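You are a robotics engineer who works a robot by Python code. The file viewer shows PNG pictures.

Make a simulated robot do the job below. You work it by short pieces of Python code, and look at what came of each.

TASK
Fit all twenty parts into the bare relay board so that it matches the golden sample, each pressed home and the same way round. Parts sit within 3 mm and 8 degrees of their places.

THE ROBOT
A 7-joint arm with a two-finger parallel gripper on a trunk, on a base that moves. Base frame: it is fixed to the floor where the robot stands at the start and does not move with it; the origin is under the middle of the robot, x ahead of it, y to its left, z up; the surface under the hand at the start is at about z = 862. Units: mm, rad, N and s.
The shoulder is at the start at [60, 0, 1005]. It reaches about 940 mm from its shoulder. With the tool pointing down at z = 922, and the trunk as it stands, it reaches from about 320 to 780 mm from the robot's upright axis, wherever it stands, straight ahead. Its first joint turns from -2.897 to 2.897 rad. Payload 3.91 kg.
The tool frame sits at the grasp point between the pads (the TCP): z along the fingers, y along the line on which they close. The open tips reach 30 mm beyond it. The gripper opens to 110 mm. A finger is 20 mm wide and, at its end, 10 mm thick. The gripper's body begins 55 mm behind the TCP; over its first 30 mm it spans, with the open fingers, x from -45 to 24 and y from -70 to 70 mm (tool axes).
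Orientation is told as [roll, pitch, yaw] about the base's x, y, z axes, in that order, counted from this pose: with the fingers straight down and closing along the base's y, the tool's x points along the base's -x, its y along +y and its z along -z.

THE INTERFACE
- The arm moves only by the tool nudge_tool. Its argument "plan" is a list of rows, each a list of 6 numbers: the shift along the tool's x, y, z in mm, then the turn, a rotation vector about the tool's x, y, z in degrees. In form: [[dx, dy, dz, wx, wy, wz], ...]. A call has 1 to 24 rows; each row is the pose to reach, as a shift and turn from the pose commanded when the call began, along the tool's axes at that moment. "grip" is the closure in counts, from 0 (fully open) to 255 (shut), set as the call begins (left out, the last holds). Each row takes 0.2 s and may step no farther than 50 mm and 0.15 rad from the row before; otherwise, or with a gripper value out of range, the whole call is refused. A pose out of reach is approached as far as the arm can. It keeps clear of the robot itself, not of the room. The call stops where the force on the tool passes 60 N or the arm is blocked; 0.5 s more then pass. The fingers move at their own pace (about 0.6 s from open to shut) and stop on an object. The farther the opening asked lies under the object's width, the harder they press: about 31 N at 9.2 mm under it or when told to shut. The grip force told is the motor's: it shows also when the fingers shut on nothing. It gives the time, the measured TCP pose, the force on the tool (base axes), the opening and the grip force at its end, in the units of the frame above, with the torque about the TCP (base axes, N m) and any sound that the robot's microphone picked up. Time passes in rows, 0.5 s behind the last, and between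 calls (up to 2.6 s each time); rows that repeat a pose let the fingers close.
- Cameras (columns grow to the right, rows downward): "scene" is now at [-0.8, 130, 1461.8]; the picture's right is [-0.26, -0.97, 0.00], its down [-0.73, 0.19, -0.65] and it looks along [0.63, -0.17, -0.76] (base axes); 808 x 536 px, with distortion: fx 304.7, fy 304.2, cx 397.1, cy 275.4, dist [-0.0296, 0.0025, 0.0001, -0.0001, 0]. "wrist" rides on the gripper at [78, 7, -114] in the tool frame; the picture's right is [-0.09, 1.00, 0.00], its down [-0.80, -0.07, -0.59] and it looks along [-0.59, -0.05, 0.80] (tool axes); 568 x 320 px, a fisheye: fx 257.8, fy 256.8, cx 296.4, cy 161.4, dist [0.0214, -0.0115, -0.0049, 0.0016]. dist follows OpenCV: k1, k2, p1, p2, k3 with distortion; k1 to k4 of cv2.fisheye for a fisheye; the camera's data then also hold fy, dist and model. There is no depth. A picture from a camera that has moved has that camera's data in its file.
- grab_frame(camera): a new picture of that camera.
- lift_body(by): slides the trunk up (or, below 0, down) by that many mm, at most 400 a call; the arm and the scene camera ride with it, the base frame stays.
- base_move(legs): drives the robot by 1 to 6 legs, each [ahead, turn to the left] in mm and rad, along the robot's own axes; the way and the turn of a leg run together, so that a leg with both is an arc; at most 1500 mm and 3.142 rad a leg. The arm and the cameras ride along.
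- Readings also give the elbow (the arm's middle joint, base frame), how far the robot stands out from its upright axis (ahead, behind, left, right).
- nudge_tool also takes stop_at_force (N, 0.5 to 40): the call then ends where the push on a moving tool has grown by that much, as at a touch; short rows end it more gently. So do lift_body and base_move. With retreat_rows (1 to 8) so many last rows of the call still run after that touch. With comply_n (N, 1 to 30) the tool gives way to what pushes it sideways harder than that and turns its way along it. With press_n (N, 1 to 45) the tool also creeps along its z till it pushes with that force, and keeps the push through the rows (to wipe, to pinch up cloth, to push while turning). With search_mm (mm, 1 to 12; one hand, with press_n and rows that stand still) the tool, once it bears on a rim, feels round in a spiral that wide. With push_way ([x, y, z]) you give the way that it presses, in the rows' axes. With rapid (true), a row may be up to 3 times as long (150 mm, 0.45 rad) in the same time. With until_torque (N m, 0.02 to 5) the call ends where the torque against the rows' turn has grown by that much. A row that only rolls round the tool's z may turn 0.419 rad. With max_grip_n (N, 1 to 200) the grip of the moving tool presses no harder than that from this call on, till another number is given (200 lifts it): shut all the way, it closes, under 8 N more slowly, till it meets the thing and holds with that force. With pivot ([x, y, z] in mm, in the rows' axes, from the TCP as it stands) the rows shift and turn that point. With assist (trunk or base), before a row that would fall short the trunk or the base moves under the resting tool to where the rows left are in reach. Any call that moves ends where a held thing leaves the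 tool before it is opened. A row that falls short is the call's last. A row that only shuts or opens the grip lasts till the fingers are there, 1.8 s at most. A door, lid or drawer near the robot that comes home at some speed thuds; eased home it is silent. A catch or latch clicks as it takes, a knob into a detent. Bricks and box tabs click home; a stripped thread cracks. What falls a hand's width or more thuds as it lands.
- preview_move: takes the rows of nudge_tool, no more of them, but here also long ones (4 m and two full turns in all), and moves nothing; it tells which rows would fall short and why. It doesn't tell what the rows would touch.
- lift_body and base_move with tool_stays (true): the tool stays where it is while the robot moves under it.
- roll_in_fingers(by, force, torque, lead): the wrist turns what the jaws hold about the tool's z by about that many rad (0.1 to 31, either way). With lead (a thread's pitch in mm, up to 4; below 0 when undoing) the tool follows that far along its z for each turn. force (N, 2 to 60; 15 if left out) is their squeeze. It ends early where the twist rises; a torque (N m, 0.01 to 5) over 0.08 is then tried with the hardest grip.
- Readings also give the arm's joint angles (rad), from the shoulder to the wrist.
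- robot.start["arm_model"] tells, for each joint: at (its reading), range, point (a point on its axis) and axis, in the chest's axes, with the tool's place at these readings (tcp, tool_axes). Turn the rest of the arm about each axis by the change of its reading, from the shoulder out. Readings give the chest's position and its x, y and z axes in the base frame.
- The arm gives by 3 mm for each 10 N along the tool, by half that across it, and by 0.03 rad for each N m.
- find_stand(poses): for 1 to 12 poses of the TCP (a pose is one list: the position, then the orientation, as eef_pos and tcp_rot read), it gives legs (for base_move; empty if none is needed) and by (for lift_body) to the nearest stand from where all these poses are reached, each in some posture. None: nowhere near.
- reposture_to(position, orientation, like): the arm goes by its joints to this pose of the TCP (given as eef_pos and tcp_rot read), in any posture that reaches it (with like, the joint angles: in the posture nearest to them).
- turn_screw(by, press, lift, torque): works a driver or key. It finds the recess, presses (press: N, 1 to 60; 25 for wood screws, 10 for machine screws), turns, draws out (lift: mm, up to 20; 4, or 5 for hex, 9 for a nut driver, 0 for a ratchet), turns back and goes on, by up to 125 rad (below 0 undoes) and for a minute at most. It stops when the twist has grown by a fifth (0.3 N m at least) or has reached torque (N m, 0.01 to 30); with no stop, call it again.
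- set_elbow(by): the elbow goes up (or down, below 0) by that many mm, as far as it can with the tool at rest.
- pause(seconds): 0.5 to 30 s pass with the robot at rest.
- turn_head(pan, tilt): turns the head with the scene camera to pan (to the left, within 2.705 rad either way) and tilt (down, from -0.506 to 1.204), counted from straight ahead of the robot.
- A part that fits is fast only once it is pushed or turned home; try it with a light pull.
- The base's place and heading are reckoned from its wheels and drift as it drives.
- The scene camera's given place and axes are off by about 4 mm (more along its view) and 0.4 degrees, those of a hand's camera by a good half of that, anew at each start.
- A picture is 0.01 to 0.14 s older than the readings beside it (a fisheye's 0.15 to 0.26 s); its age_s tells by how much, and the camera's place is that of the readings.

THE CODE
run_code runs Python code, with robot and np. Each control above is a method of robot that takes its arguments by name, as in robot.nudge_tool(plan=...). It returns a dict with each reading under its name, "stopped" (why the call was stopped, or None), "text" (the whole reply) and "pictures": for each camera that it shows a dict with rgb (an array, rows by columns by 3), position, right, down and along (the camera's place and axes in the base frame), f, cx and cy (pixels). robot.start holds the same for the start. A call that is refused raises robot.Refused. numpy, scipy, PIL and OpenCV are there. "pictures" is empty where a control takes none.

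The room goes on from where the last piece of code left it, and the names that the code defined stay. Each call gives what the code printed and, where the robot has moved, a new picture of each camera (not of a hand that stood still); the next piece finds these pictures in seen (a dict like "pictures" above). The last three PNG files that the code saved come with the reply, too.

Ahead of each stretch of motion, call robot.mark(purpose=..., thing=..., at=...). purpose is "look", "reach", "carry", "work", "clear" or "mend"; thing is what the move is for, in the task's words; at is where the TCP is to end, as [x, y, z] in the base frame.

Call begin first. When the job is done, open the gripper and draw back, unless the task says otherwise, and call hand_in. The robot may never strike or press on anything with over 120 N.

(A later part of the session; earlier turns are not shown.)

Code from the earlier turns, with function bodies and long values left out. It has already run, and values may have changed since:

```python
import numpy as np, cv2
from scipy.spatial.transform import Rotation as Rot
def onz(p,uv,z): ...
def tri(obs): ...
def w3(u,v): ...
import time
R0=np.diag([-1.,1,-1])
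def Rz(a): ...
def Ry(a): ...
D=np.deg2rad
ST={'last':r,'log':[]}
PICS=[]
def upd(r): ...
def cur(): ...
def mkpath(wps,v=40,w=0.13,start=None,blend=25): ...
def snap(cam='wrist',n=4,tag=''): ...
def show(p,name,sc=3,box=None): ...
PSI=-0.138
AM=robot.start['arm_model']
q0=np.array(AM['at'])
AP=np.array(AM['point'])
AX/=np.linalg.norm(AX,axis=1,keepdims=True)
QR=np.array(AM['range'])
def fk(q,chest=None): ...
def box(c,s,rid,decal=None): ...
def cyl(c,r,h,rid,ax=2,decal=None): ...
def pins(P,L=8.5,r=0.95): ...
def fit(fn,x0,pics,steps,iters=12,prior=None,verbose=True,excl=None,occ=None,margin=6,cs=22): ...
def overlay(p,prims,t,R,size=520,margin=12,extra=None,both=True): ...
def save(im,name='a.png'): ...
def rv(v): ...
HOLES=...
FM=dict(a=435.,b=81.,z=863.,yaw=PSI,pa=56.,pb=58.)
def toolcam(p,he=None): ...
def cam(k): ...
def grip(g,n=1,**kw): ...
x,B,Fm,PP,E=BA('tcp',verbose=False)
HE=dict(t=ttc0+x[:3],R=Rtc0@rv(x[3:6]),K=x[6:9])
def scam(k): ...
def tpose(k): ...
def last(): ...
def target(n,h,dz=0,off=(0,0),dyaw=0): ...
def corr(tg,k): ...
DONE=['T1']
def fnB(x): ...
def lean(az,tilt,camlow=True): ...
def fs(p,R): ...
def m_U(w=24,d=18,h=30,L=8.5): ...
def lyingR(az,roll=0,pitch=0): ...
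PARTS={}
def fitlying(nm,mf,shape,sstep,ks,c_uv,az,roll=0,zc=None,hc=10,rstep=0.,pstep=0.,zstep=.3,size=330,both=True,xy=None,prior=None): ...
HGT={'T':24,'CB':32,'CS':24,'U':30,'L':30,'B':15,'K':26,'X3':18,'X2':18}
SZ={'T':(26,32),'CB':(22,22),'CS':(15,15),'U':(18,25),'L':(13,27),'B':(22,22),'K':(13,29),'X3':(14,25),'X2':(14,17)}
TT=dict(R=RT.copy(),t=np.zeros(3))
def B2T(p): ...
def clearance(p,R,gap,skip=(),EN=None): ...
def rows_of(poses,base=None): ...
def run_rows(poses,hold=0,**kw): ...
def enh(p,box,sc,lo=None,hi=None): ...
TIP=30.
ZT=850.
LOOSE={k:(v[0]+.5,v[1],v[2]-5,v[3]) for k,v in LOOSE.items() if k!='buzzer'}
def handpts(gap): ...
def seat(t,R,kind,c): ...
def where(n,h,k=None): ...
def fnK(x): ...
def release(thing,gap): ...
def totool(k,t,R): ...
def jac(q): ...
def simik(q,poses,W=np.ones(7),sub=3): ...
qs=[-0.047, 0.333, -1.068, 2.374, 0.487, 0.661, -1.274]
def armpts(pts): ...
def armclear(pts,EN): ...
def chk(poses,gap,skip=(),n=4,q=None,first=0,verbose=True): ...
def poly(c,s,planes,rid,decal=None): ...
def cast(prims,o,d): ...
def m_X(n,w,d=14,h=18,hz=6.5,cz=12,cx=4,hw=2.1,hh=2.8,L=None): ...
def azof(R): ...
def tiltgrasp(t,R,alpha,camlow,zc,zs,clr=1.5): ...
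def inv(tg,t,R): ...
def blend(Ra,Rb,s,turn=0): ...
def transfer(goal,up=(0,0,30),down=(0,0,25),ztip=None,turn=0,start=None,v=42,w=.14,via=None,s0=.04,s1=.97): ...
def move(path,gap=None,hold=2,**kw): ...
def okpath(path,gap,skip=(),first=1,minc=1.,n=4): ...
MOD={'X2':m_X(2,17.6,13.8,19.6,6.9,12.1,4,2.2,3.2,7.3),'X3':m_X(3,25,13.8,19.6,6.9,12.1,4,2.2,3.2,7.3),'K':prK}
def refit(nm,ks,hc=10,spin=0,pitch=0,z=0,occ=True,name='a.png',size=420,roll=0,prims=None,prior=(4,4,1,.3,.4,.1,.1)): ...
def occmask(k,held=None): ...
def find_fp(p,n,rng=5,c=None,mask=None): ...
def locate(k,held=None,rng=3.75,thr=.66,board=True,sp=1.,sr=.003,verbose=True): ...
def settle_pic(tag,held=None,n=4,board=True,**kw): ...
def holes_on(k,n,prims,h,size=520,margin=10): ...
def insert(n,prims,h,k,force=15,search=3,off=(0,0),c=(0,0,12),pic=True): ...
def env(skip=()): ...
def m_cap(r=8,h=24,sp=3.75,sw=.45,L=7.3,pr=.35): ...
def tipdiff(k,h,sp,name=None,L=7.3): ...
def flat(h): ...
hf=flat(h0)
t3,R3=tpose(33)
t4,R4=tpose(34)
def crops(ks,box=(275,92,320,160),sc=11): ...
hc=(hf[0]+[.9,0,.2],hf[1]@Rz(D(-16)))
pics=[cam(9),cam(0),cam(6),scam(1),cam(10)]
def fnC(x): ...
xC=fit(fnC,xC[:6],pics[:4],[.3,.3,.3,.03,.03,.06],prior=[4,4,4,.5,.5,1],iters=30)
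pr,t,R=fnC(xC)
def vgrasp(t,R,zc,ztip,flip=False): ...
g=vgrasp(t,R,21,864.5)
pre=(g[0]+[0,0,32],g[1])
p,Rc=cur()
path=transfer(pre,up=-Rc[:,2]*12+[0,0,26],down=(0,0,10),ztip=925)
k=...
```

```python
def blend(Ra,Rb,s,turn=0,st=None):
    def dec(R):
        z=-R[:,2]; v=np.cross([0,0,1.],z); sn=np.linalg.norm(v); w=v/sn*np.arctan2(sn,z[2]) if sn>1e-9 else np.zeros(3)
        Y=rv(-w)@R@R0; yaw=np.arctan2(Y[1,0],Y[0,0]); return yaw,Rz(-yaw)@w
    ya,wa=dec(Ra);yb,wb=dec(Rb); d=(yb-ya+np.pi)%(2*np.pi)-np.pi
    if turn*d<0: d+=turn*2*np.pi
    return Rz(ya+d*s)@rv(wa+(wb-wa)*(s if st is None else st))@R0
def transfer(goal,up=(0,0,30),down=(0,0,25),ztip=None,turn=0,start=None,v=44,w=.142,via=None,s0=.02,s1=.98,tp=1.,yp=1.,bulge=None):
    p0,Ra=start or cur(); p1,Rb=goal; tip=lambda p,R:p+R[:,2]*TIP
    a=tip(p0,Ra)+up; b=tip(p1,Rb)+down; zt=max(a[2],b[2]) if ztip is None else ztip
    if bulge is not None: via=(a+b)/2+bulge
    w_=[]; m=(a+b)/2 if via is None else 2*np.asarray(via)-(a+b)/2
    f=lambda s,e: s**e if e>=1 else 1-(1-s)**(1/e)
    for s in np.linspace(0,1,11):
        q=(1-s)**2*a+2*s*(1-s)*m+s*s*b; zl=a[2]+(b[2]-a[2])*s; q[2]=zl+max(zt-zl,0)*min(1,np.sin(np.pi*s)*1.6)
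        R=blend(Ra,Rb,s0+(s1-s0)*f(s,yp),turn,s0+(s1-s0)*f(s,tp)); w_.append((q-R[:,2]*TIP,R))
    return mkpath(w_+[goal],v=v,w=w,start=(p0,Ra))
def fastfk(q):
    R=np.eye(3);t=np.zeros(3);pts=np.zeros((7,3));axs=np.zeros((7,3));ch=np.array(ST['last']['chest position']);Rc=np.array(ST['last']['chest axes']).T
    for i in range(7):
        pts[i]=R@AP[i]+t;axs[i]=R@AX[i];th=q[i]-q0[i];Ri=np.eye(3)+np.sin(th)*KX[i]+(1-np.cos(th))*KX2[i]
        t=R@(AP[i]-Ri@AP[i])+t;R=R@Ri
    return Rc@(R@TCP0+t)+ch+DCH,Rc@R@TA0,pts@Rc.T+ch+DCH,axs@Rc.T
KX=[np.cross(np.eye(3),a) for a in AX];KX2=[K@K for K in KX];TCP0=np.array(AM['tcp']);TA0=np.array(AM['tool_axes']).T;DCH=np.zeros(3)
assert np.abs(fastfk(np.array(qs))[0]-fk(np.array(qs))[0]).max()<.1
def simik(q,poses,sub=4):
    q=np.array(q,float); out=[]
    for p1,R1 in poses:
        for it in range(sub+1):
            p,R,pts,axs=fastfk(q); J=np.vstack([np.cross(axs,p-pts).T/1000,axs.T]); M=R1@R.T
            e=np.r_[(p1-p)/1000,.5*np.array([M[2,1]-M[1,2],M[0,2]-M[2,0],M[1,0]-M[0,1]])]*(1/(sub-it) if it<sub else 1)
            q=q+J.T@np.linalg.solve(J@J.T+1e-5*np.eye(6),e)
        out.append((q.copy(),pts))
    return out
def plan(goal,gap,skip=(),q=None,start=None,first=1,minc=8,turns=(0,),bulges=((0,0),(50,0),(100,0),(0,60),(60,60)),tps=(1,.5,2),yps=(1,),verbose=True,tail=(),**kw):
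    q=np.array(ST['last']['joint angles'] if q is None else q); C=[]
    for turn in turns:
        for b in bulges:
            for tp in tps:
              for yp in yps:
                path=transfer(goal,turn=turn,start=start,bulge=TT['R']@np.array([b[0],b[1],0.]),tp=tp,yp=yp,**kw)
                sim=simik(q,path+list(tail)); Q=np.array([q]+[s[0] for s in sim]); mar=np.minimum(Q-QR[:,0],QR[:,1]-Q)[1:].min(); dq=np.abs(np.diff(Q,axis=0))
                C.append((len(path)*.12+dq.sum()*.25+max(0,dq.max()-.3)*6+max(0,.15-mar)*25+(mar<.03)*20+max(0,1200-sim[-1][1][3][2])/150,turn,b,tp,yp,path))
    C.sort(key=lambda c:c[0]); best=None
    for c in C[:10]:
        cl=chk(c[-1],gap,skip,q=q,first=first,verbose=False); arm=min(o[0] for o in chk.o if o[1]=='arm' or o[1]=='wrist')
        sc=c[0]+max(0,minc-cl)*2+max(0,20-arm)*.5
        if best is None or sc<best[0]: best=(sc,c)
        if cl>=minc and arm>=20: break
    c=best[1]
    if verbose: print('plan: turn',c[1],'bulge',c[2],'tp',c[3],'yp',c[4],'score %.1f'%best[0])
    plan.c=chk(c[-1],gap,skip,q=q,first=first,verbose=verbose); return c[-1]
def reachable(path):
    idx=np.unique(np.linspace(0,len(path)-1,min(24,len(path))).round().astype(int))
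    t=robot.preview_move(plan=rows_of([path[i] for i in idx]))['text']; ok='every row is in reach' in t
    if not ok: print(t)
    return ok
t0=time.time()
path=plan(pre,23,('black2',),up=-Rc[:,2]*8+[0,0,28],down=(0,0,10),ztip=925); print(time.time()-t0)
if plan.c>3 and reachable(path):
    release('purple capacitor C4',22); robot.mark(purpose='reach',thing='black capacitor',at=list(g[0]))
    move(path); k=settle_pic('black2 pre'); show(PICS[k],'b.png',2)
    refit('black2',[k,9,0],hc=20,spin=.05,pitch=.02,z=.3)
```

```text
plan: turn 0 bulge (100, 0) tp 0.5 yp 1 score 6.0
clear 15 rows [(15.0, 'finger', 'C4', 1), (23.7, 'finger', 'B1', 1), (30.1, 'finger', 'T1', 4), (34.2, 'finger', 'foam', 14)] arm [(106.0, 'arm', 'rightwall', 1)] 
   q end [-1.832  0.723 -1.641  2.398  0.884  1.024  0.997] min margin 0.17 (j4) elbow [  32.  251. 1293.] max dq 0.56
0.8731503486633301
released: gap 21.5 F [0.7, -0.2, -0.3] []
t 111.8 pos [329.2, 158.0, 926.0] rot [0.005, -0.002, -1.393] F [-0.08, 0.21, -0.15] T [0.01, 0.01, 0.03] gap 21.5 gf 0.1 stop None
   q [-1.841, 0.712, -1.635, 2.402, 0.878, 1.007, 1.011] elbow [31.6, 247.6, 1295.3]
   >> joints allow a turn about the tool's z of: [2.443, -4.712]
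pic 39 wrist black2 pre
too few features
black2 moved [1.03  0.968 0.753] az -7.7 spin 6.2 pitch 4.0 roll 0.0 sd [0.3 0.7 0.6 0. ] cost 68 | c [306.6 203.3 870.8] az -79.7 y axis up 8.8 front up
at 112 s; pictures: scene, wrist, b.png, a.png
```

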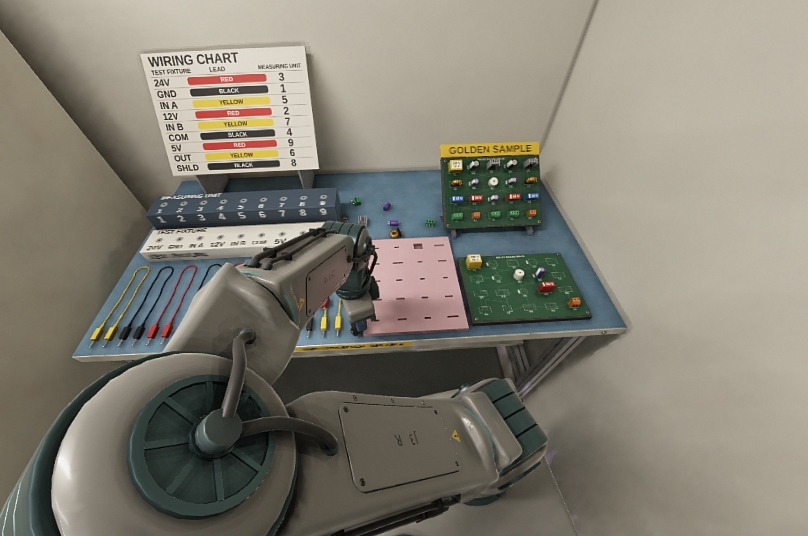

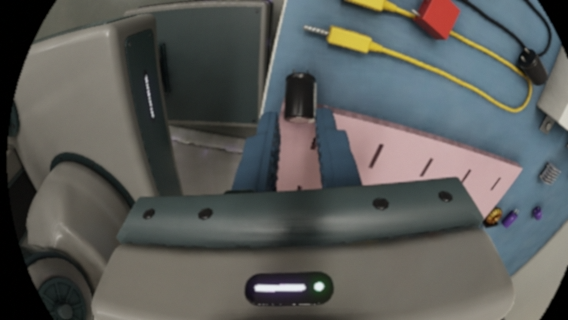

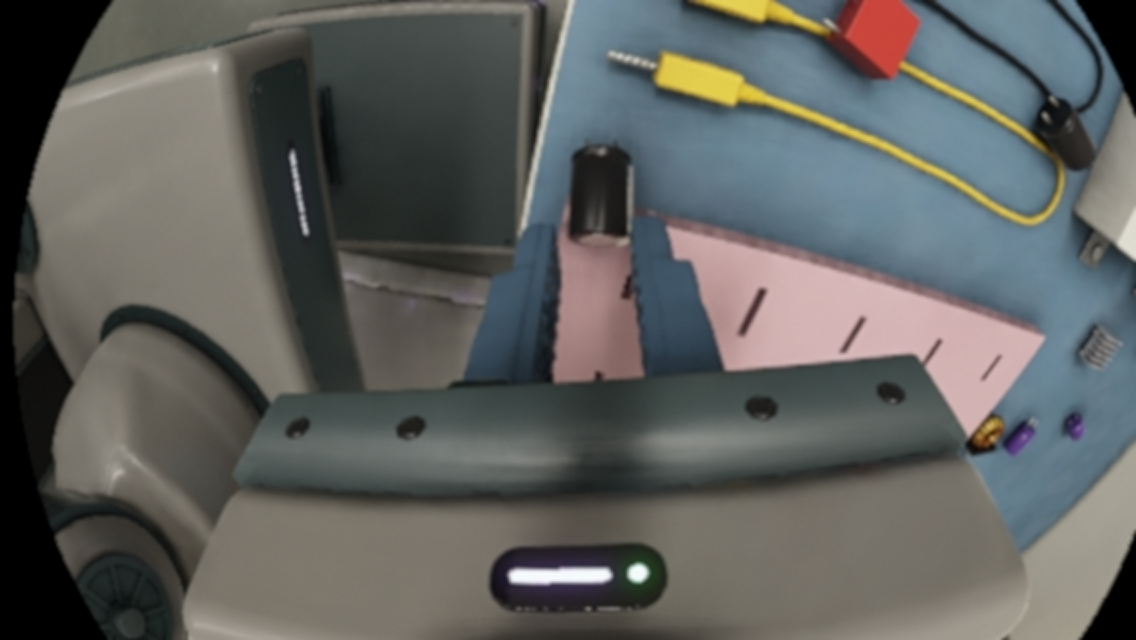

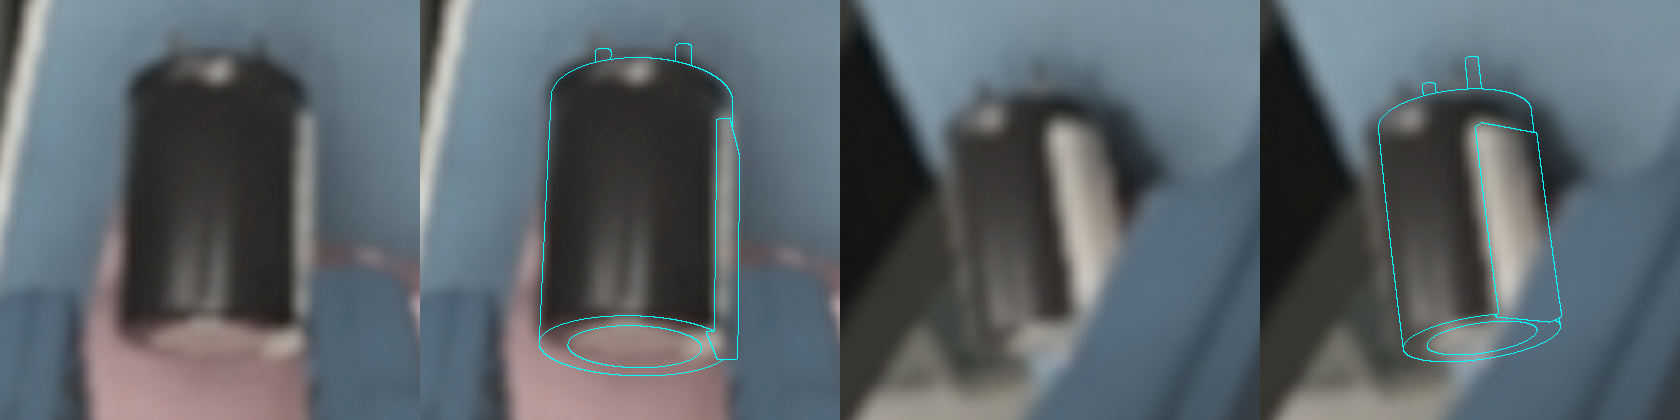

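```python
def m_cap(r=8,h=24,sp=3.75,sw=.42,L=7.3,pr=.7,z0=.17):
    def dec(X,f,ids):
        rr=np.hypot(X[:,0],X[:,1]); return np.where((f==5)&(rr<.7*r),21,ids)
    R_=r+pr; pl=[]
    for a in(-.3,0,.3): n=np.array([np.sin(a),np.cos(a),0]); pl.append((n,R_*np.cos(.1)))
    return [cyl([0,0,h/2],r,h,1,decal=dec),poly([0,r*.7+(R_-r*.7)/2,(1+z0)/2*h+.1],[2*sw*r,R_-r*.7,(1-z0)*h],pl,3,lambda X,f,ids:np.where(f==5,31,30))]+pins([(0,sp),(0,-sp)],L)
def fnC(x):
    R=Rz(x[2])@Ry(x[3]); t=np.array([x[0],x[1],ZT+.8+x[7]])+R@[0,0,7.3]; return m_cap(x[8],x[4],5,x[5],7.3,x[6]),t,R
P_=PARTS['black2']; tp_=P_['t']-P_['R'][:,2]*7.3
pics=[cam(39),cam(9),cam(0),cam(6)]
xC=fit(fnC,[tp_[0],tp_[1],D(-79)+PSI,D(42),32,.42,.7,0,11],pics,[.3,.3,.02,.02,.3,.04,.25,.3,.2],prior=[4,4,.3,.3,1.5,.1,.5,.7,.3],iters=30)
save(np.hstack([overlay(p,*fnC(xC),size=400,margin=6,both=False) for p in pics])); print(np.rad2deg(xC[2]-PSI),np.rad2deg(xC[3]))
```

```text
x [330.297 178.096  -1.507   0.754  31.918   0.588   2.439   0.377  10.874] 
sd [0.103 0.161 0.005 0.007 0.171 0.011 0.19  0.181 0.063] cost 72.6 it 29
-78.43141910920656 43.229080576577886
at 112 s; pictures: a.png
```

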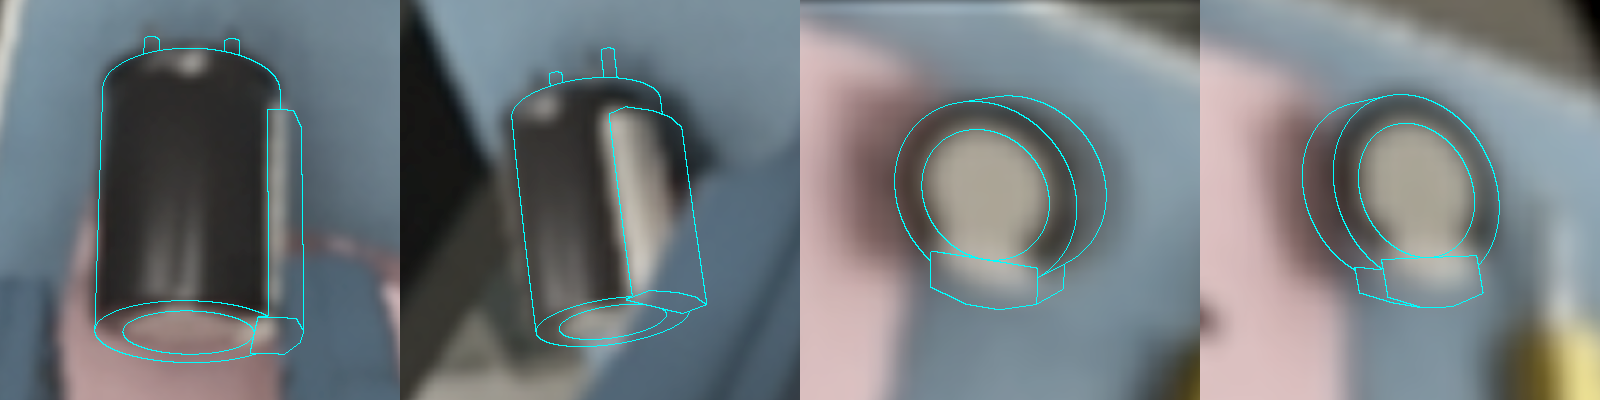

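```python
MOD['CS']=m_cap(); MOD['CB']=m_cap(11,32,5)
pr,t,R=fnC(xC); PARTS['black2'].update(prims=MOD['CB'],t=t,R=R); P_=PARTS['black2']
refit('black2',[39,9,0,6],hc=20,pitch=.02,z=.3,name=None)
t,R=P_['t'],P_['R']; Rg=lean(azof(R),D(10),False); c=t+R@[0,0,21]
tipc=c+Rg[:,2]*((c[2]-(FM['z']+1.5+10*np.sin(D(10))))/-Rg[2,2]); g=(tipc-Rg[:,2]*TIP,Rg)
print(inv(g,t,R)[0], clearance(*target('C1',inv(g,t,R),0),21)[:2])
path=mkpath([(g[0]-Rg[:,2]*26,Rg),(g[0]-Rg[:,2]*8,Rg),g],v=14,w=.1); path=[path[0]]+path
chk(path,34,('black2',))
move(path,gap=34)
k=settle_pic('black2 open'); refit('black2',[k,39,9],hc=20,pitch=.02,z=.3,name='a.png')
def spin_from_tips(k,h,sp,L=7.3,verbose=True):
    im,zs,ys=tipdiff(k,h,sp,L=L); pr=[]
    for s in(-1,1):
        m=abs(ys-s*sp)<1.4; bg=(abs(ys-s*sp)>2.3)&(abs(ys-s*sp)<3.2); pr.append(im[:,m].mean(1)-im[:,bg].mean(1))
    d=h[1].T@(toolcam(PICS[k])['position']-h[0]); cot=d[2]/-d[0]
    a=(im-im.min())/(im.max()-im.min())*255
    return cv2.resize(a.astype(np.uint8),None,fx=2.6,fy=2.6),cot
h0=seat(*totool(k,P_['t'],P_['R']),'cyl',(0,0,20)); print(totool(k,P_['t'],P_['R'])[0],h0[0]); ko=k
grip(255,n=2)
snap(n=8,tag='closed'); kc=last()
save(crops([ko,kc],box=(268,80,325,160),sc=11),'b.png')
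```

```text
black2 moved [-0.521 -0.32  -0.568] az 0.2 spin 0.0 pitch -2.1 roll 0.0 sd [0.4 0.  0.5 0. ] cost 78 | c [305.9 203.1 870.5] az -78.2 y axis up 0.0 front up
[10.857  0.    42.194] [(10.9, 'finger', 'board'), (12.1, 'finger', 'T1')]
clear 6 rows [(1.5, 'finger', 'foam', 5), (13.8, 'finger', 'table', 5), (27.6, 'finger', 'leads', 5), (66.3, 'finger', 'red1', 5)] arm [(174.7, 'arm', 'foam', 5)] 
   q end [-1.652  0.615 -1.48   2.476  1.075  0.934  0.881] min margin 0.09 (j4) elbow [  80.  226. 1316.] max dq 0.07
t 113.5 pos [331.0, 153.8, 895.2] rot [0.0, 0.178, -1.5] F [0.0, 0.09, -0.29] T [0.05, 0.04, -0.03] gap 34.5 gf 0.0 stop None
   q [-1.651, 0.607, -1.478, 2.477, 1.073, 0.93, 0.883] elbow [80.9, 221.9, 1318.4]
   >> joints allow a turn about the tool's z of: [2.269, -4.538]
pic 40 wrist black2 open
pnp 40 2 [-0.08  -0.598  0.282] [-0.275 -0.335 -0.698] rms 0.11 | slots 2 
black2 moved [-0.449 -0.312 -2.801] az -1.5 spin 0.0 pitch 6.6 roll 0.0 sd [0.2 0.  0.4 0. ] cost 73 | c [305.5 202.8 867.7] az -79.7 y axis up -0.0 front up
[12.79   0.394 44.201] [12.793  0.    44.204]
t 114.3 pos [331.1, 154.0, 895.2] rot [0.0, 0.178, -1.5] F [0.2, -0.1, 0.07] T [-0.02, -0.04, 0.05] gap 20.6 gf 31.3 stop None
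   q [-1.653, 0.607, -1.478, 2.477, 1.073, 0.929, 0.883] elbow [80.9, 221.9, 1318.4]
   >> joints allow a turn about the tool's z of: [2.269, -4.538]
pic 41 wrist closed
at 114 s; pictures: scene, wrist, a.png, b.png
```

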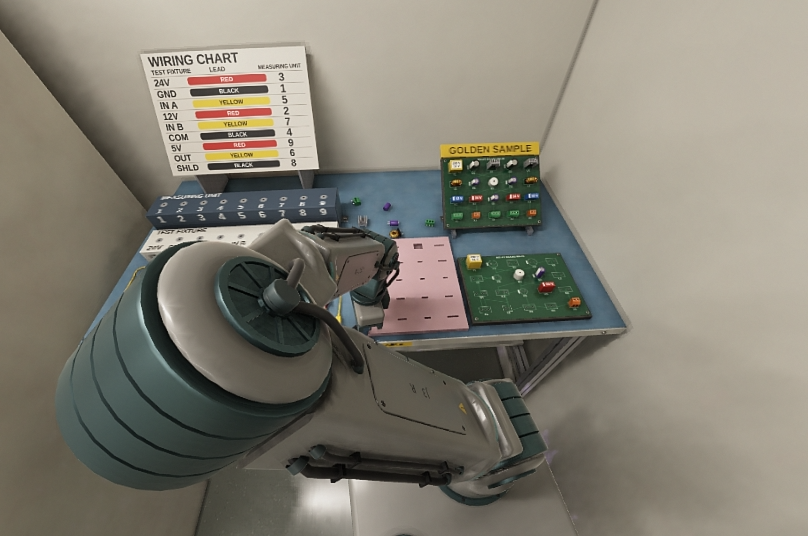

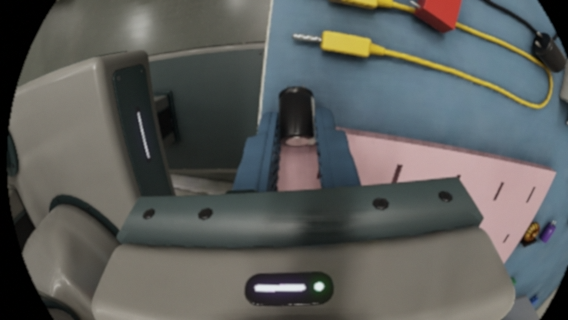

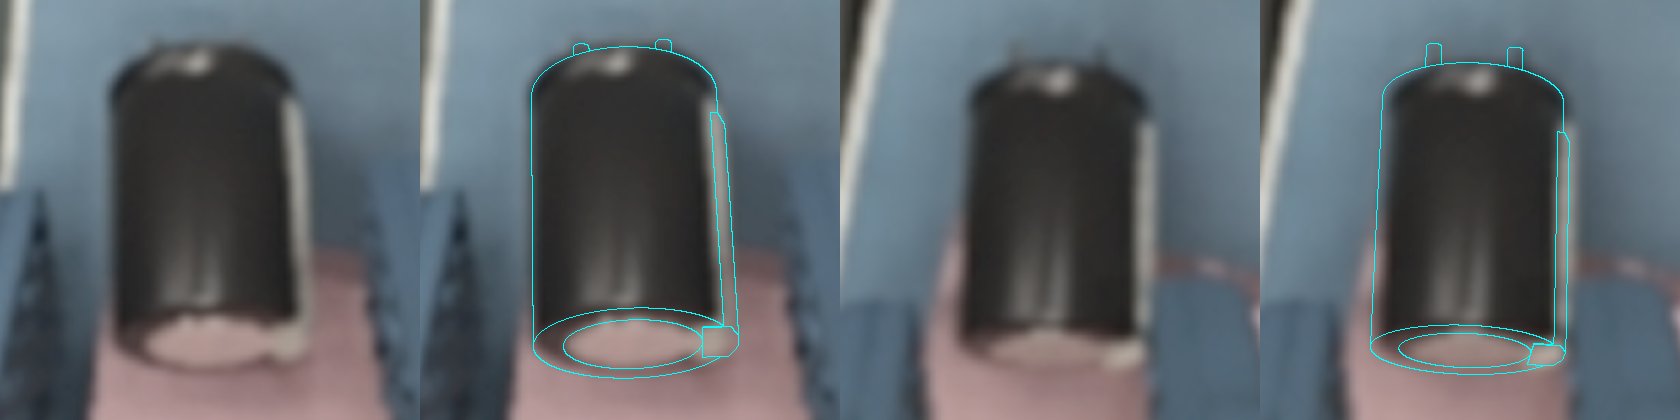

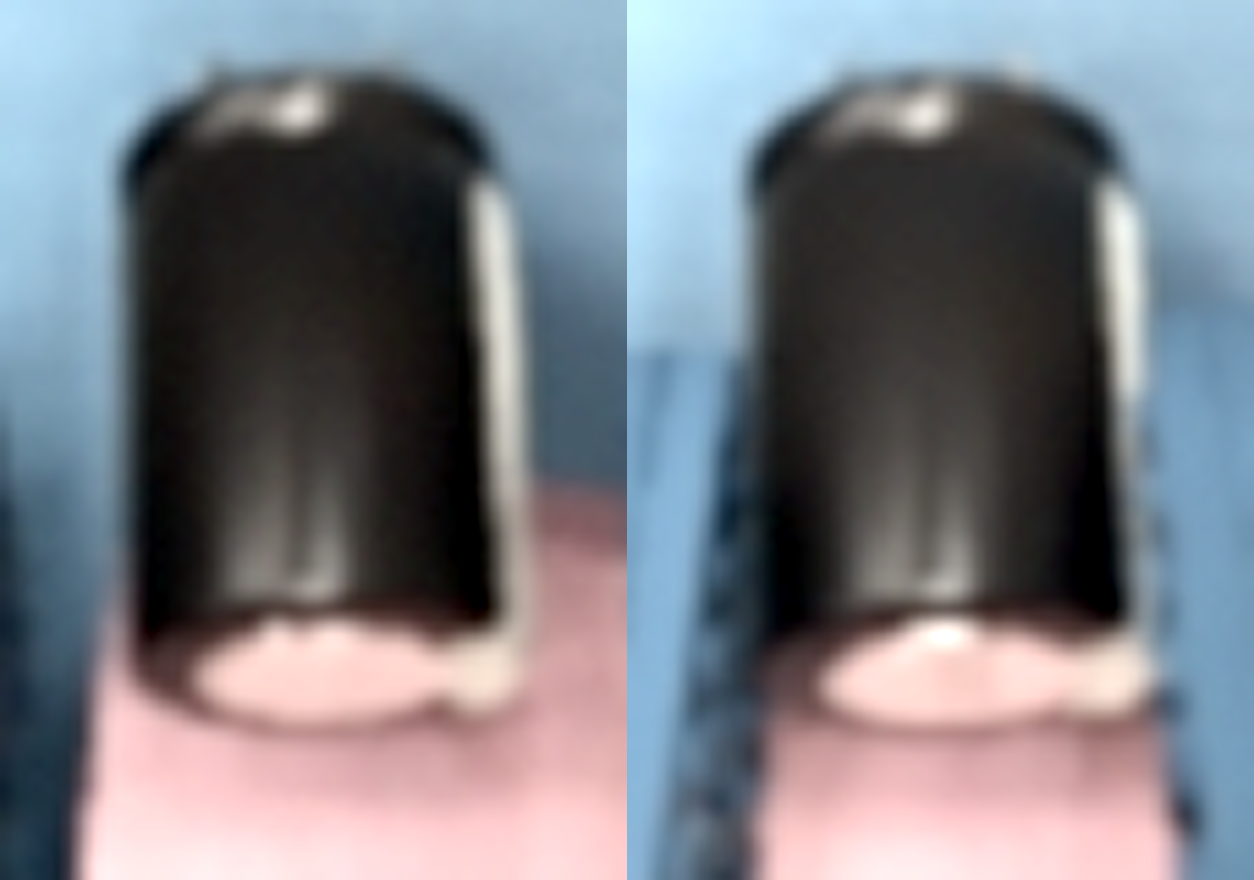

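```python
def fnC(x):
    R=Rz(x[3])@Ry(x[4]); return m_cap(11,x[5],5),x[:3]-R@[0,0,x[5]],R
top=P_['t']+P_['R'][:,2]*32
pics=[cam(40),cam(39),cam(9),cam(0),cam(6),scam(1)]
xC=fit(fnC,[*top,D(-79)+PSI,D(45),31],pics,[.3,.3,.3,.02,.02,.3],iters=30)
pr,t,R=fnC(xC); print('lean %.1f rim z %.1f'%(np.rad2deg(xC[4]),t[2]-11*np.sin(xC[4])),B2T(xC[:3]))
X,res=tri([(cam(40),np.array([297.0,140.2])),(cam(0),np.array(w3(1406,42))),(cam(6),np.array(w3(1627,120)))]); print(B2T(X),res)
save(np.hstack([overlay(p,pr,t,R,size=330,margin=5,both=False) for p in pics[:5]]),'b.png')
MOD['CB']=pr
h0=seat(*totool(40,t,R),'cyl',(0,0,20)); print(h0)
LOOSE.pop('black2'); tg=target('C1',h0,12)
path=plan(tg,21,up=(0,0,30),down=(0,0,25),ztip=935)
if plan.c>3 and reachable(path):
    robot.mark(purpose='carry',thing='black capacitor C1',at=list(target('C1',h0,0)[0]))
    move(path); k=settle_pic('C1 over holes',(MOD['CB'],h0),n=8); where('C1',h0,k)
    save(holes_on(k,'C1',MOD['CB'],h0),'a.png')
```

```text
x [331.139 150.986 877.933  -1.515   0.828  31.109] 
sd [0.053 0.067 0.132 0.004 0.007 0.13 ] cost 79.7 it 26
lean 47.5 rim z 848.8 [307.221 195.103 877.933]
[307.43  195.886 878.242] [array([ 1.3, -0.2]), array([-0.3, -0.5]), array([ 0.3, -0. ])]
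(array([13.55 ,  0.   , 41.631]), array([[-0.796, -0.008, -0.606],
       [-0.01 ,  1.   , -0.   ],
       [ 0.606,  0.006, -0.796]]))
plan: turn 0 bulge (0, 0) tp 1 yp 1 score 5.3
clear 14 rows [(15.2, 'finger', 'T1', 13), (23.4, 'finger', 'board', 13), (33.8, 'finger', 'B1', 13), (40.0, 'finger', 'table', 13)] arm [(155.4, 'arm', 'K3', 13)] 
   q end [-1.649 -0.31  -2.187  2.456 -0.506 -0.094  0.014] min margin 0.09 (j4) elbow [ 101. -132. 1363.] max dq 0.36
t 117.8 pos [431.8, -194.4, 918.5] rot [-0.007, -0.647, -0.131] F [-0.06, -0.18, -0.83] T [0.01, 0.02, -0.03] gap 20.7 gf 31.1 stop None
   q [-1.592, -0.321, -2.115, 2.464, -0.169, -0.082, -0.325] elbow [95.2, -137.2, 1362.5]
   >> joints allow a turn about the tool's z of: [5.061, -3.665]
pic 42 wrist C1 over holes
pnp 42 15 [-0.745 -0.272  2.032] [ 0.399 -1.906  3.71 ] rms 0.22 | slots 8 C1(0.2,-0.3) U1(0.2,0.1) C2(-0.1,-0.1) U2(-0.3,0.2) L1(-0.1,0.3) C3(0.1,0.0) L2(0.0,0.2)
C1 base at [-2.406  0.285 12.609] pin tips [-2.419  0.247  5.009] rot deg [-0.284  0.102  0.104]
at 118 s; pictures: scene, wrist, b.png, a.png
```

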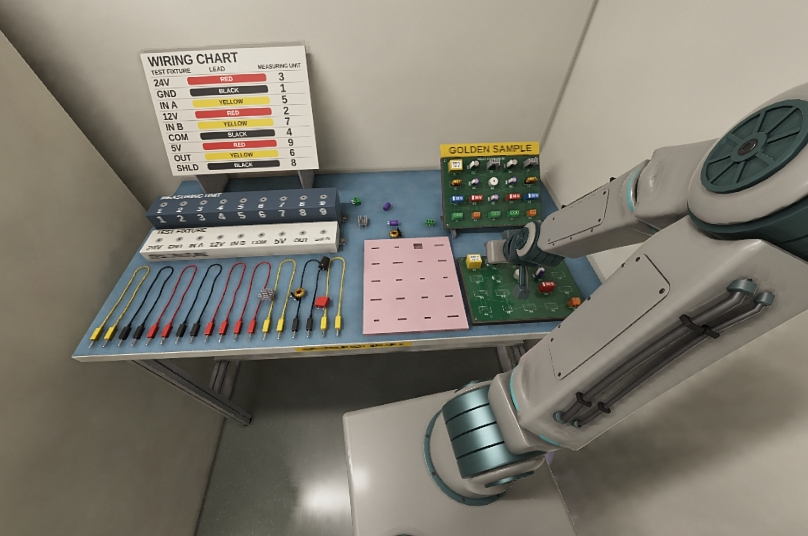

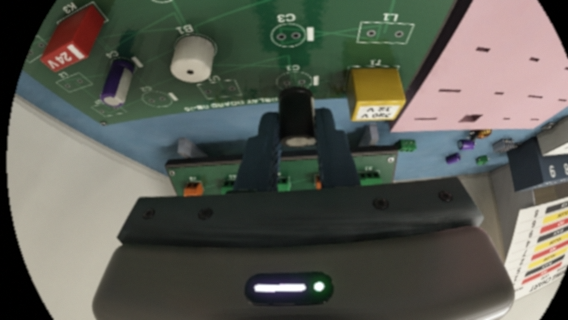

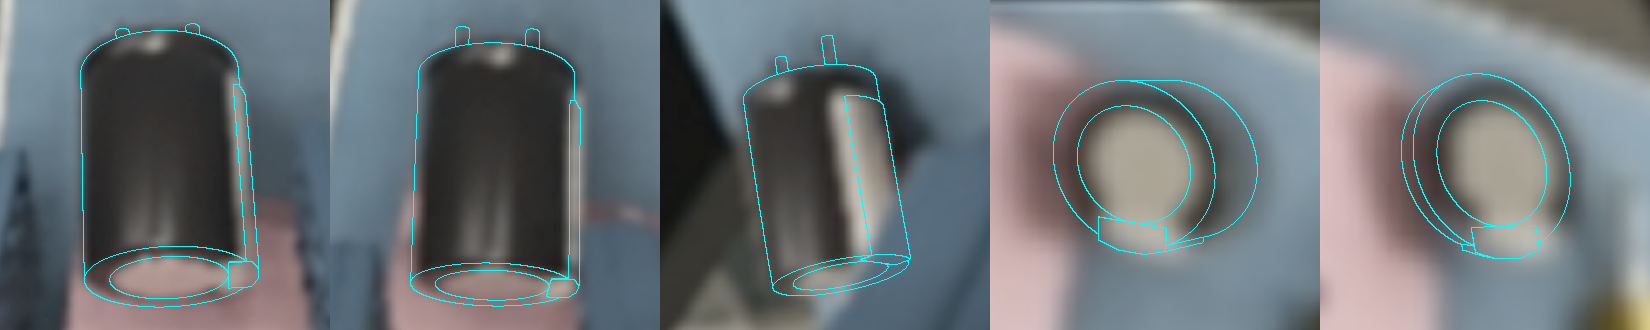

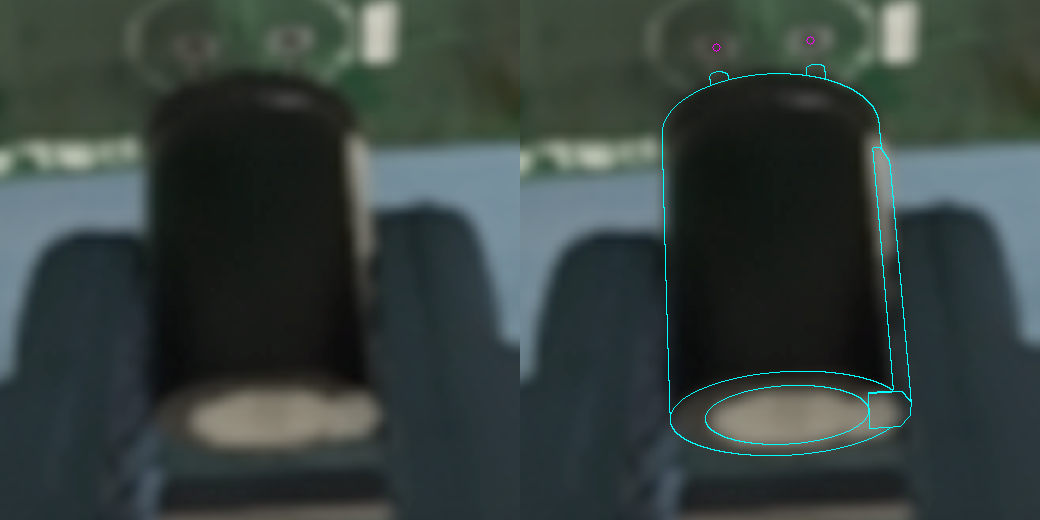

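```python
def press(n,prims,h,force=15,search=3,pic=True):
    R=cur()[1]; t0=ST['last']['clock']
    r=upd(robot.nudge_tool(plan=[[0]*6]*5,press_n=force,search_mm=search,push_way=list(map(float,R.T@[0,0,-1.]))))
    print('  press %.1f s'%(r['clock']-t0),'F',r.get('mean force'),'gap',r['finger_gap'],[l for l in r['text'].split('\n') if l.startswith(('heard','the tool went'))],r['stopped'])
    kk=settle_pic(n+' pressed',(prims,h),verbose=False); t,Rp=where(n,h,kk)
    if pic: save(holes_on(kk,n,prims,h,size=400),'a.png')
    return 'snap' in r['text'],kk
def insert(n,prims,h,k,force=15,search=3,pic=True):
    robot.mark(purpose='work',thing='press '+n+' home',at=list(target(n,h,0)[0]))
    z=where(n,h,k)[0][2]
    zs=[z-.3,z-.8]+list(np.arange(z-2,3.9,-1.5))
    r=run_rows([corr(target(n,h,dz),k) for dz in zs],stop_at_force=3); print('  lowered:',r['force'],(r['stopped'] or '')[:18])
    k2=settle_pic(n+' touch',(prims,h),verbose=False); t,Rp=where(n,h,k2)
    if r['stopped']:
        tipz=t[2]-7.3; tt,Rt=tpose(k2); pt=h[0]+h[1]@[0,0,-7.3]; d=pt-HE['t']; d/=np.linalg.norm(d); dw=Rt@d
        dl=0
        if tipz>.9 or tipz<-2.6:
            dl=np.clip(-tipz/dw[2],-5,5); h=(h[0]+d*dl,h[1]); print('  touch height moves the part along the view by %.1f'%dl); t,Rp=where(n,h,k2)
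        if np.hypot(*t[:2])>1.6 and t[2]>6:
            r=run_rows([corr(target(n,h,t[2]+1.2,t[:2]*.7),k2),corr(target(n,h,t[2]+1.2),k2),corr(target(n,h,t[2]+.5),k2)]); print('  shifted')
    ok,kk=press(n,prims,h,force,search,pic)
    return ok,h,kk
h1=(h0[0],h0[1]@Rz(D(-2)))
ok,h2,k=insert('C1',MOD['CB'],h1,k)
```

```text
C1 base at [-2.406  0.285 12.609] pin tips [-2.419  0.247  5.009] rot deg [-0.286  0.097 -1.896]
  lowered: [0.1, 0.0, 0.3] stopped in row 7: 
pic 43 wrist C1 touch
C1 base at [ 1.034 -0.82   6.663] pin tips [ 1.037 -0.793 -0.937] rot deg [ 0.205 -0.028 -0.226]
  press 3.8 s F [-0.44, 1.21, 7.74] gap 20.4 ['the tool went since the first touch: [0.5, 0.3, -7.0]', 'heard: snap'] stopped in row 5: it sank and bears again, or is held from two sides; the commanded pose is now the measured one
pic 44 wrist C1 pressed
C1 base at [ 1.936 -0.203 -0.341] pin tips [ 2.03  -0.151 -7.941] rot deg [ 0.393 -0.71   0.401]
at 124 s; pictures: scene, wrist, a.png
```

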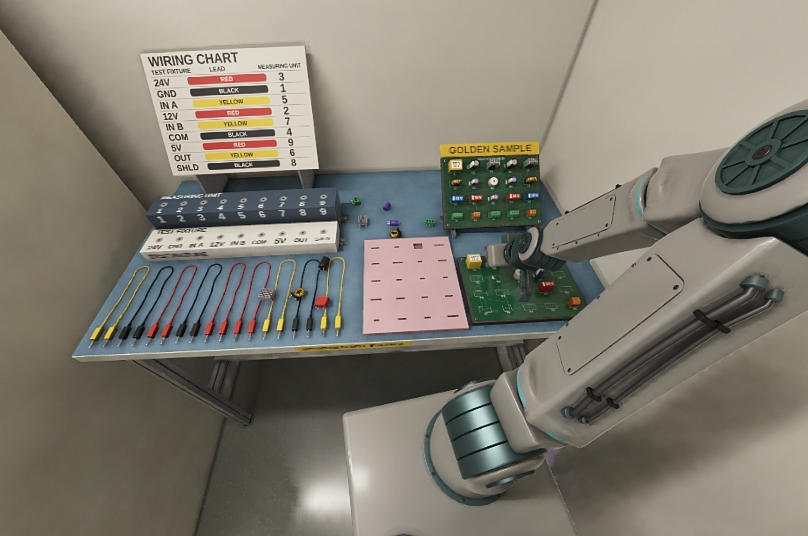

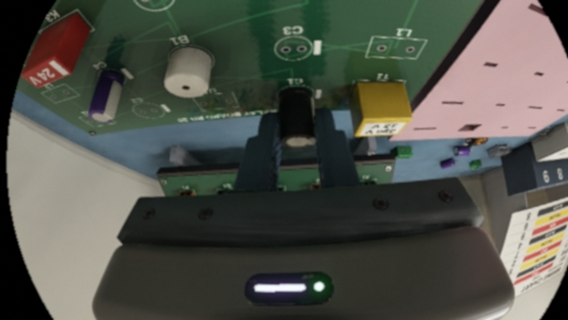

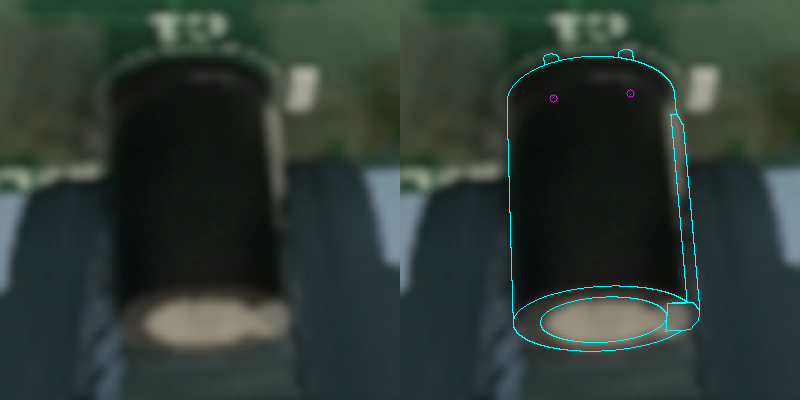

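```python
DONE.append('C1'); HGT['CB']=31.5
def m_L(w=27,d=13,hb=4.5,r=12.6,zc=17,th=11,L=7.3):
    def dec(X,f,ids):
        rr=np.hypot(X[:,1],X[:,2]-zc); return np.where(rr<3.2,30,np.where(rr<5.8,31,20))
    return [box([0,0,hb/2],[d,w,hb],1),cyl([0,0,zc],r,th*.4,2,0,dec),cyl([0,0,zc],r-1.2,th*.75,2,0,dec),cyl([0,0,zc],r-3,th,2,0,dec)]+pins(HOLES['L'],L)
im1=fitlying('toroid1',lambda r,zc,w,hb:m_L(w,13,hb,r,zc),[12.6,17.5,27,4.5],[.2,.3,.3,.3],[7,2,12,0],w3(930,111),1.85,zc=856,hc=17,pstep=.03,size=400,prior=[5,5,1,1,.6,.08,1,1.5,1,1])
im2=np.hstack([enh(PICS[32],(8,12,58,82),6)[:400],enh(PICS[7],(85,165,135,235),6)[:400],enh(PICS[10],(165,0,235,70),6)[:400,:400],enh(PICS[7],(272,0,347,62),8)[:400,:600]])
save(np.vstack([im1,im2]))
```

```text
toroid1 c(table) [608.2 111.8 853.9] az(table) 108.6 roll 0.0 pitch -2.1 shape [12.7  19.21 22.24  7.95] sd [0.09 0.18 0.15] [0.4 0.  0.7] cost 54
at 124 s; pictures: a.png
```

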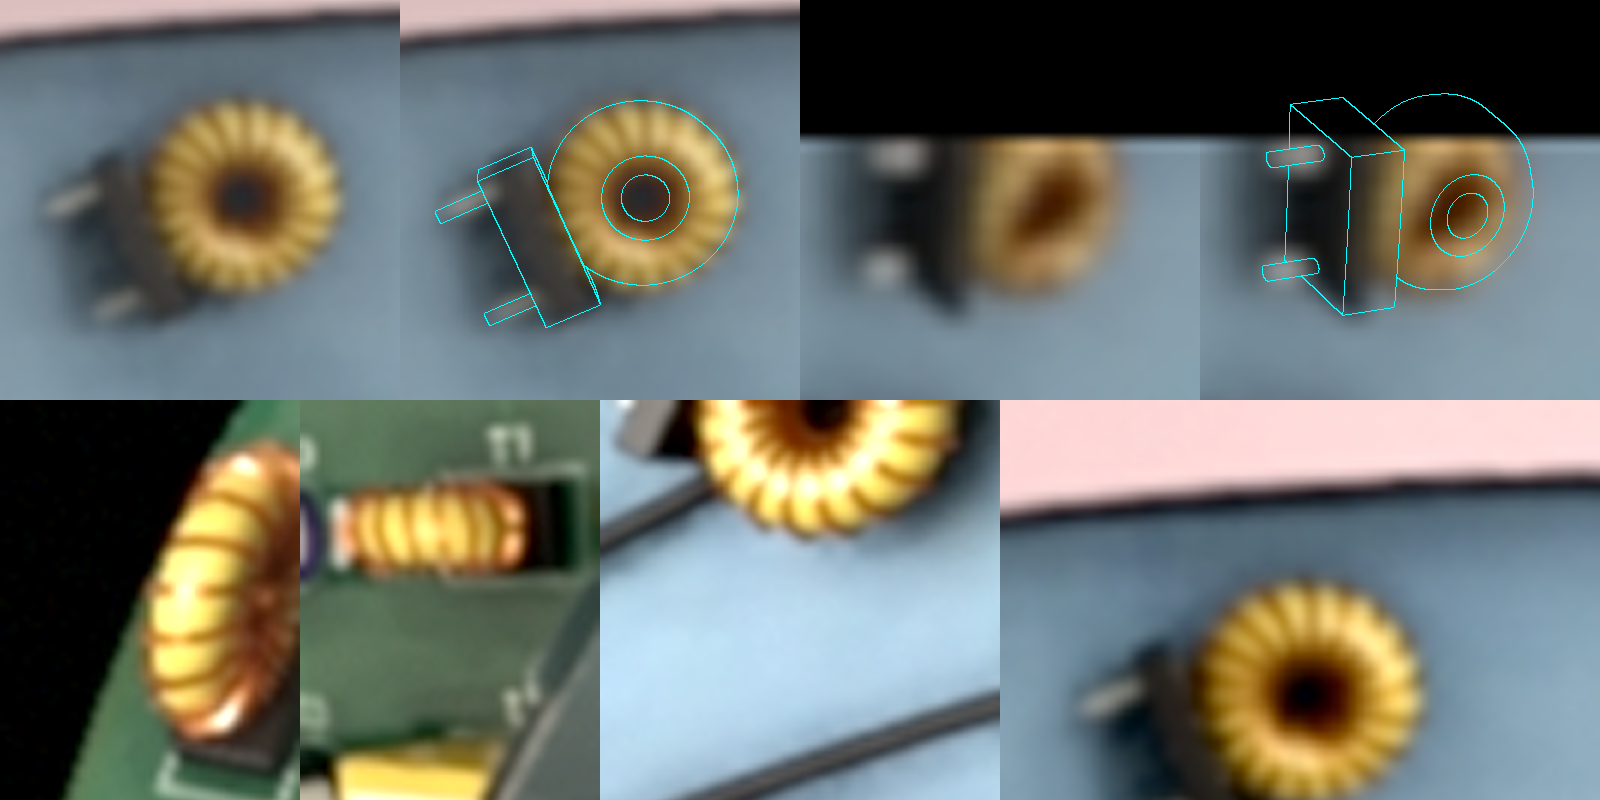

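```python
MOD['L']=m_L(24,12,5,13.3,18.3,11.5); MOD['U']=m_U(25,18,30,7.3); HGT['L']=31.6; SZ['L']=(12,27)
def initpart(nm,prims,uv,k,az,roll,zc,hc):
    c=onz(cam(k),np.array(uv,float),zc); R=lyingR(D(az)+PSI,roll); PARTS[nm]=dict(prims=prims,t=c-R@[0,0,hc],R=R)
initpart('purple2',MOD['CS'],w3(932,245),7,-96,0,858,12); initpart('purple3',MOD['CS'],w3(996,436),7,-25,0,858,12)
initpart('green1',MOD['X3'],w3(627,262),7,-14,0,857,9); initpart('green2',MOD['X3'],w3(1636,266),9,-95,0,857,9)
initpart('hs1',MOD['U'],w3(1199,268),7,0,np.pi,859,15); initpart('toroid1',MOD['L'],w3(930,111),7,109,0,855.8,18.3)
ims=[refit('purple2',[7,9,10],12,spin=.05,name=None,size=300),refit('purple3',[7,9,10],12,spin=.05,name=None,size=300),refit('green1',[7,0],9,name=None,size=300),refit('green2',[9,2],9,name=None,size=300,prior=(5,5,1,.6,.4,.1,.1)),refit('hs1',[7,10,9],15,name=None,size=300),refit('toroid1',[7,0],18.3,name=None,size=300)]
save(np.vstack(ims))
for nm,zc in(('purple2',16),('green2',14.5)):
    for al in(48,52,56):
        g=tiltgrasp(PARTS[nm]['t'],PARTS[nm]['R'],al,False,zc,ZT,2); print(nm,al,clearance(*g,30,(nm,))[1:5],fs(*g))
```

```text
purple2 moved [-0.79  0.75  0.  ] az 0.7 spin -0.1 pitch 0.0 roll 0.0 sd [0.4 1.9 0.  0. ] cost 32 | c [651.4 111.6 858. ] az -95.3 y axis up -0.1 front up
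purple3 moved [-1.632 -1.037  0.   ] az -2.4 spin -34.1 pitch 0.0 roll 0.0 sd [0.5 2.9 0.  0. ] cost 35 | c [727.3 129.  858. ] az -27.4 y axis up -34.1 front up
green1 moved [ 1.106 -1.738  0.   ] az -0.3 spin 0.0 pitch 0.0 roll 0.0 sd [0.3 0.  0.  0. ] cost 23 | c [647.9   6.1 857. ] az -14.3 y axis up 0.0 front up
green2 moved [ 1.463 -2.015  0.   ] az 15.1 spin 0.0 pitch 0.0 roll 0.0 sd [0.9 0.  0.  0. ] cost 44 | c [761.4 222.4 857. ] az -79.9 y axis up 0.0 front up
hs1 moved [0.844 0.425 0.   ] az -0.7 spin 0.0 pitch 0.0 roll 0.0 sd [0.2 0.  0.  0. ] cost 46 | c [665.1 203.2 859. ] az -0.7 y axis up 0.0 back up
toroid1 moved [-0.672 -0.209  0.   ] az -0.6 spin 0.0 pitch 0.0 roll 0.0 sd [0.6 0.  0.  0. ] cost 65 | c [607.5 113.2 855.8] az 108.4 y axis up 0.0 front up
purple2 48 [(-1.6, 'wrist', 'gK1'), (-1.5, 'wrist', 'gL1'), (-0.4, 'wrist', 'gT1'), (2.0, 'finger', 'table')] legs: [] by: 0.0
purple2 52 [(-4.5, 'wrist', 'golden'), (-1.1, 'wrist', 'gL1'), (-1.0, 'wrist', 'gC3'), (-0.1, 'wrist', 'gK1')] legs: [] by: 0.0
purple2 56 [(-4.7, 'finger', 'toroid1'), (-4.2, 'wrist', 'gC3'), (-3.4, 'wrist', 'stand'), (-0.0, 'wrist', 'gT1')] legs: [] by: 0.0
green2 48 [(16.9, 'body', 'purple3'), (17.0, 'wrist', 'golden'), (32.9, 'body', 'table'), (34.7, 'wrist', 'stand')] legs: [[0.0, -0.464], [167.7, 0.0], [0.0, 0.464]] by: -100.0
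green2 52 [(10.8, 'body', 'purple3'), (11.9, 'wrist', 'golden'), (20.9, 'wrist', 'stand'), (26.8, 'body', 'table')] legs: [[0.0, -0.464], [167.7, 0.0], [0.0, 0.464]] by: -100.0
green2 56 [(2.4, 'wrist', 'golden'), (4.5, 'body', 'purple3'), (12.4, 'wrist', 'stand'), (20.5, 'body', 'table')] legs: [[0.0, -0.464], [167.7, 0.0], [0.0, 0.464]] by: -100.0
at 124 s; pictures: scene, wrist, a.png
```

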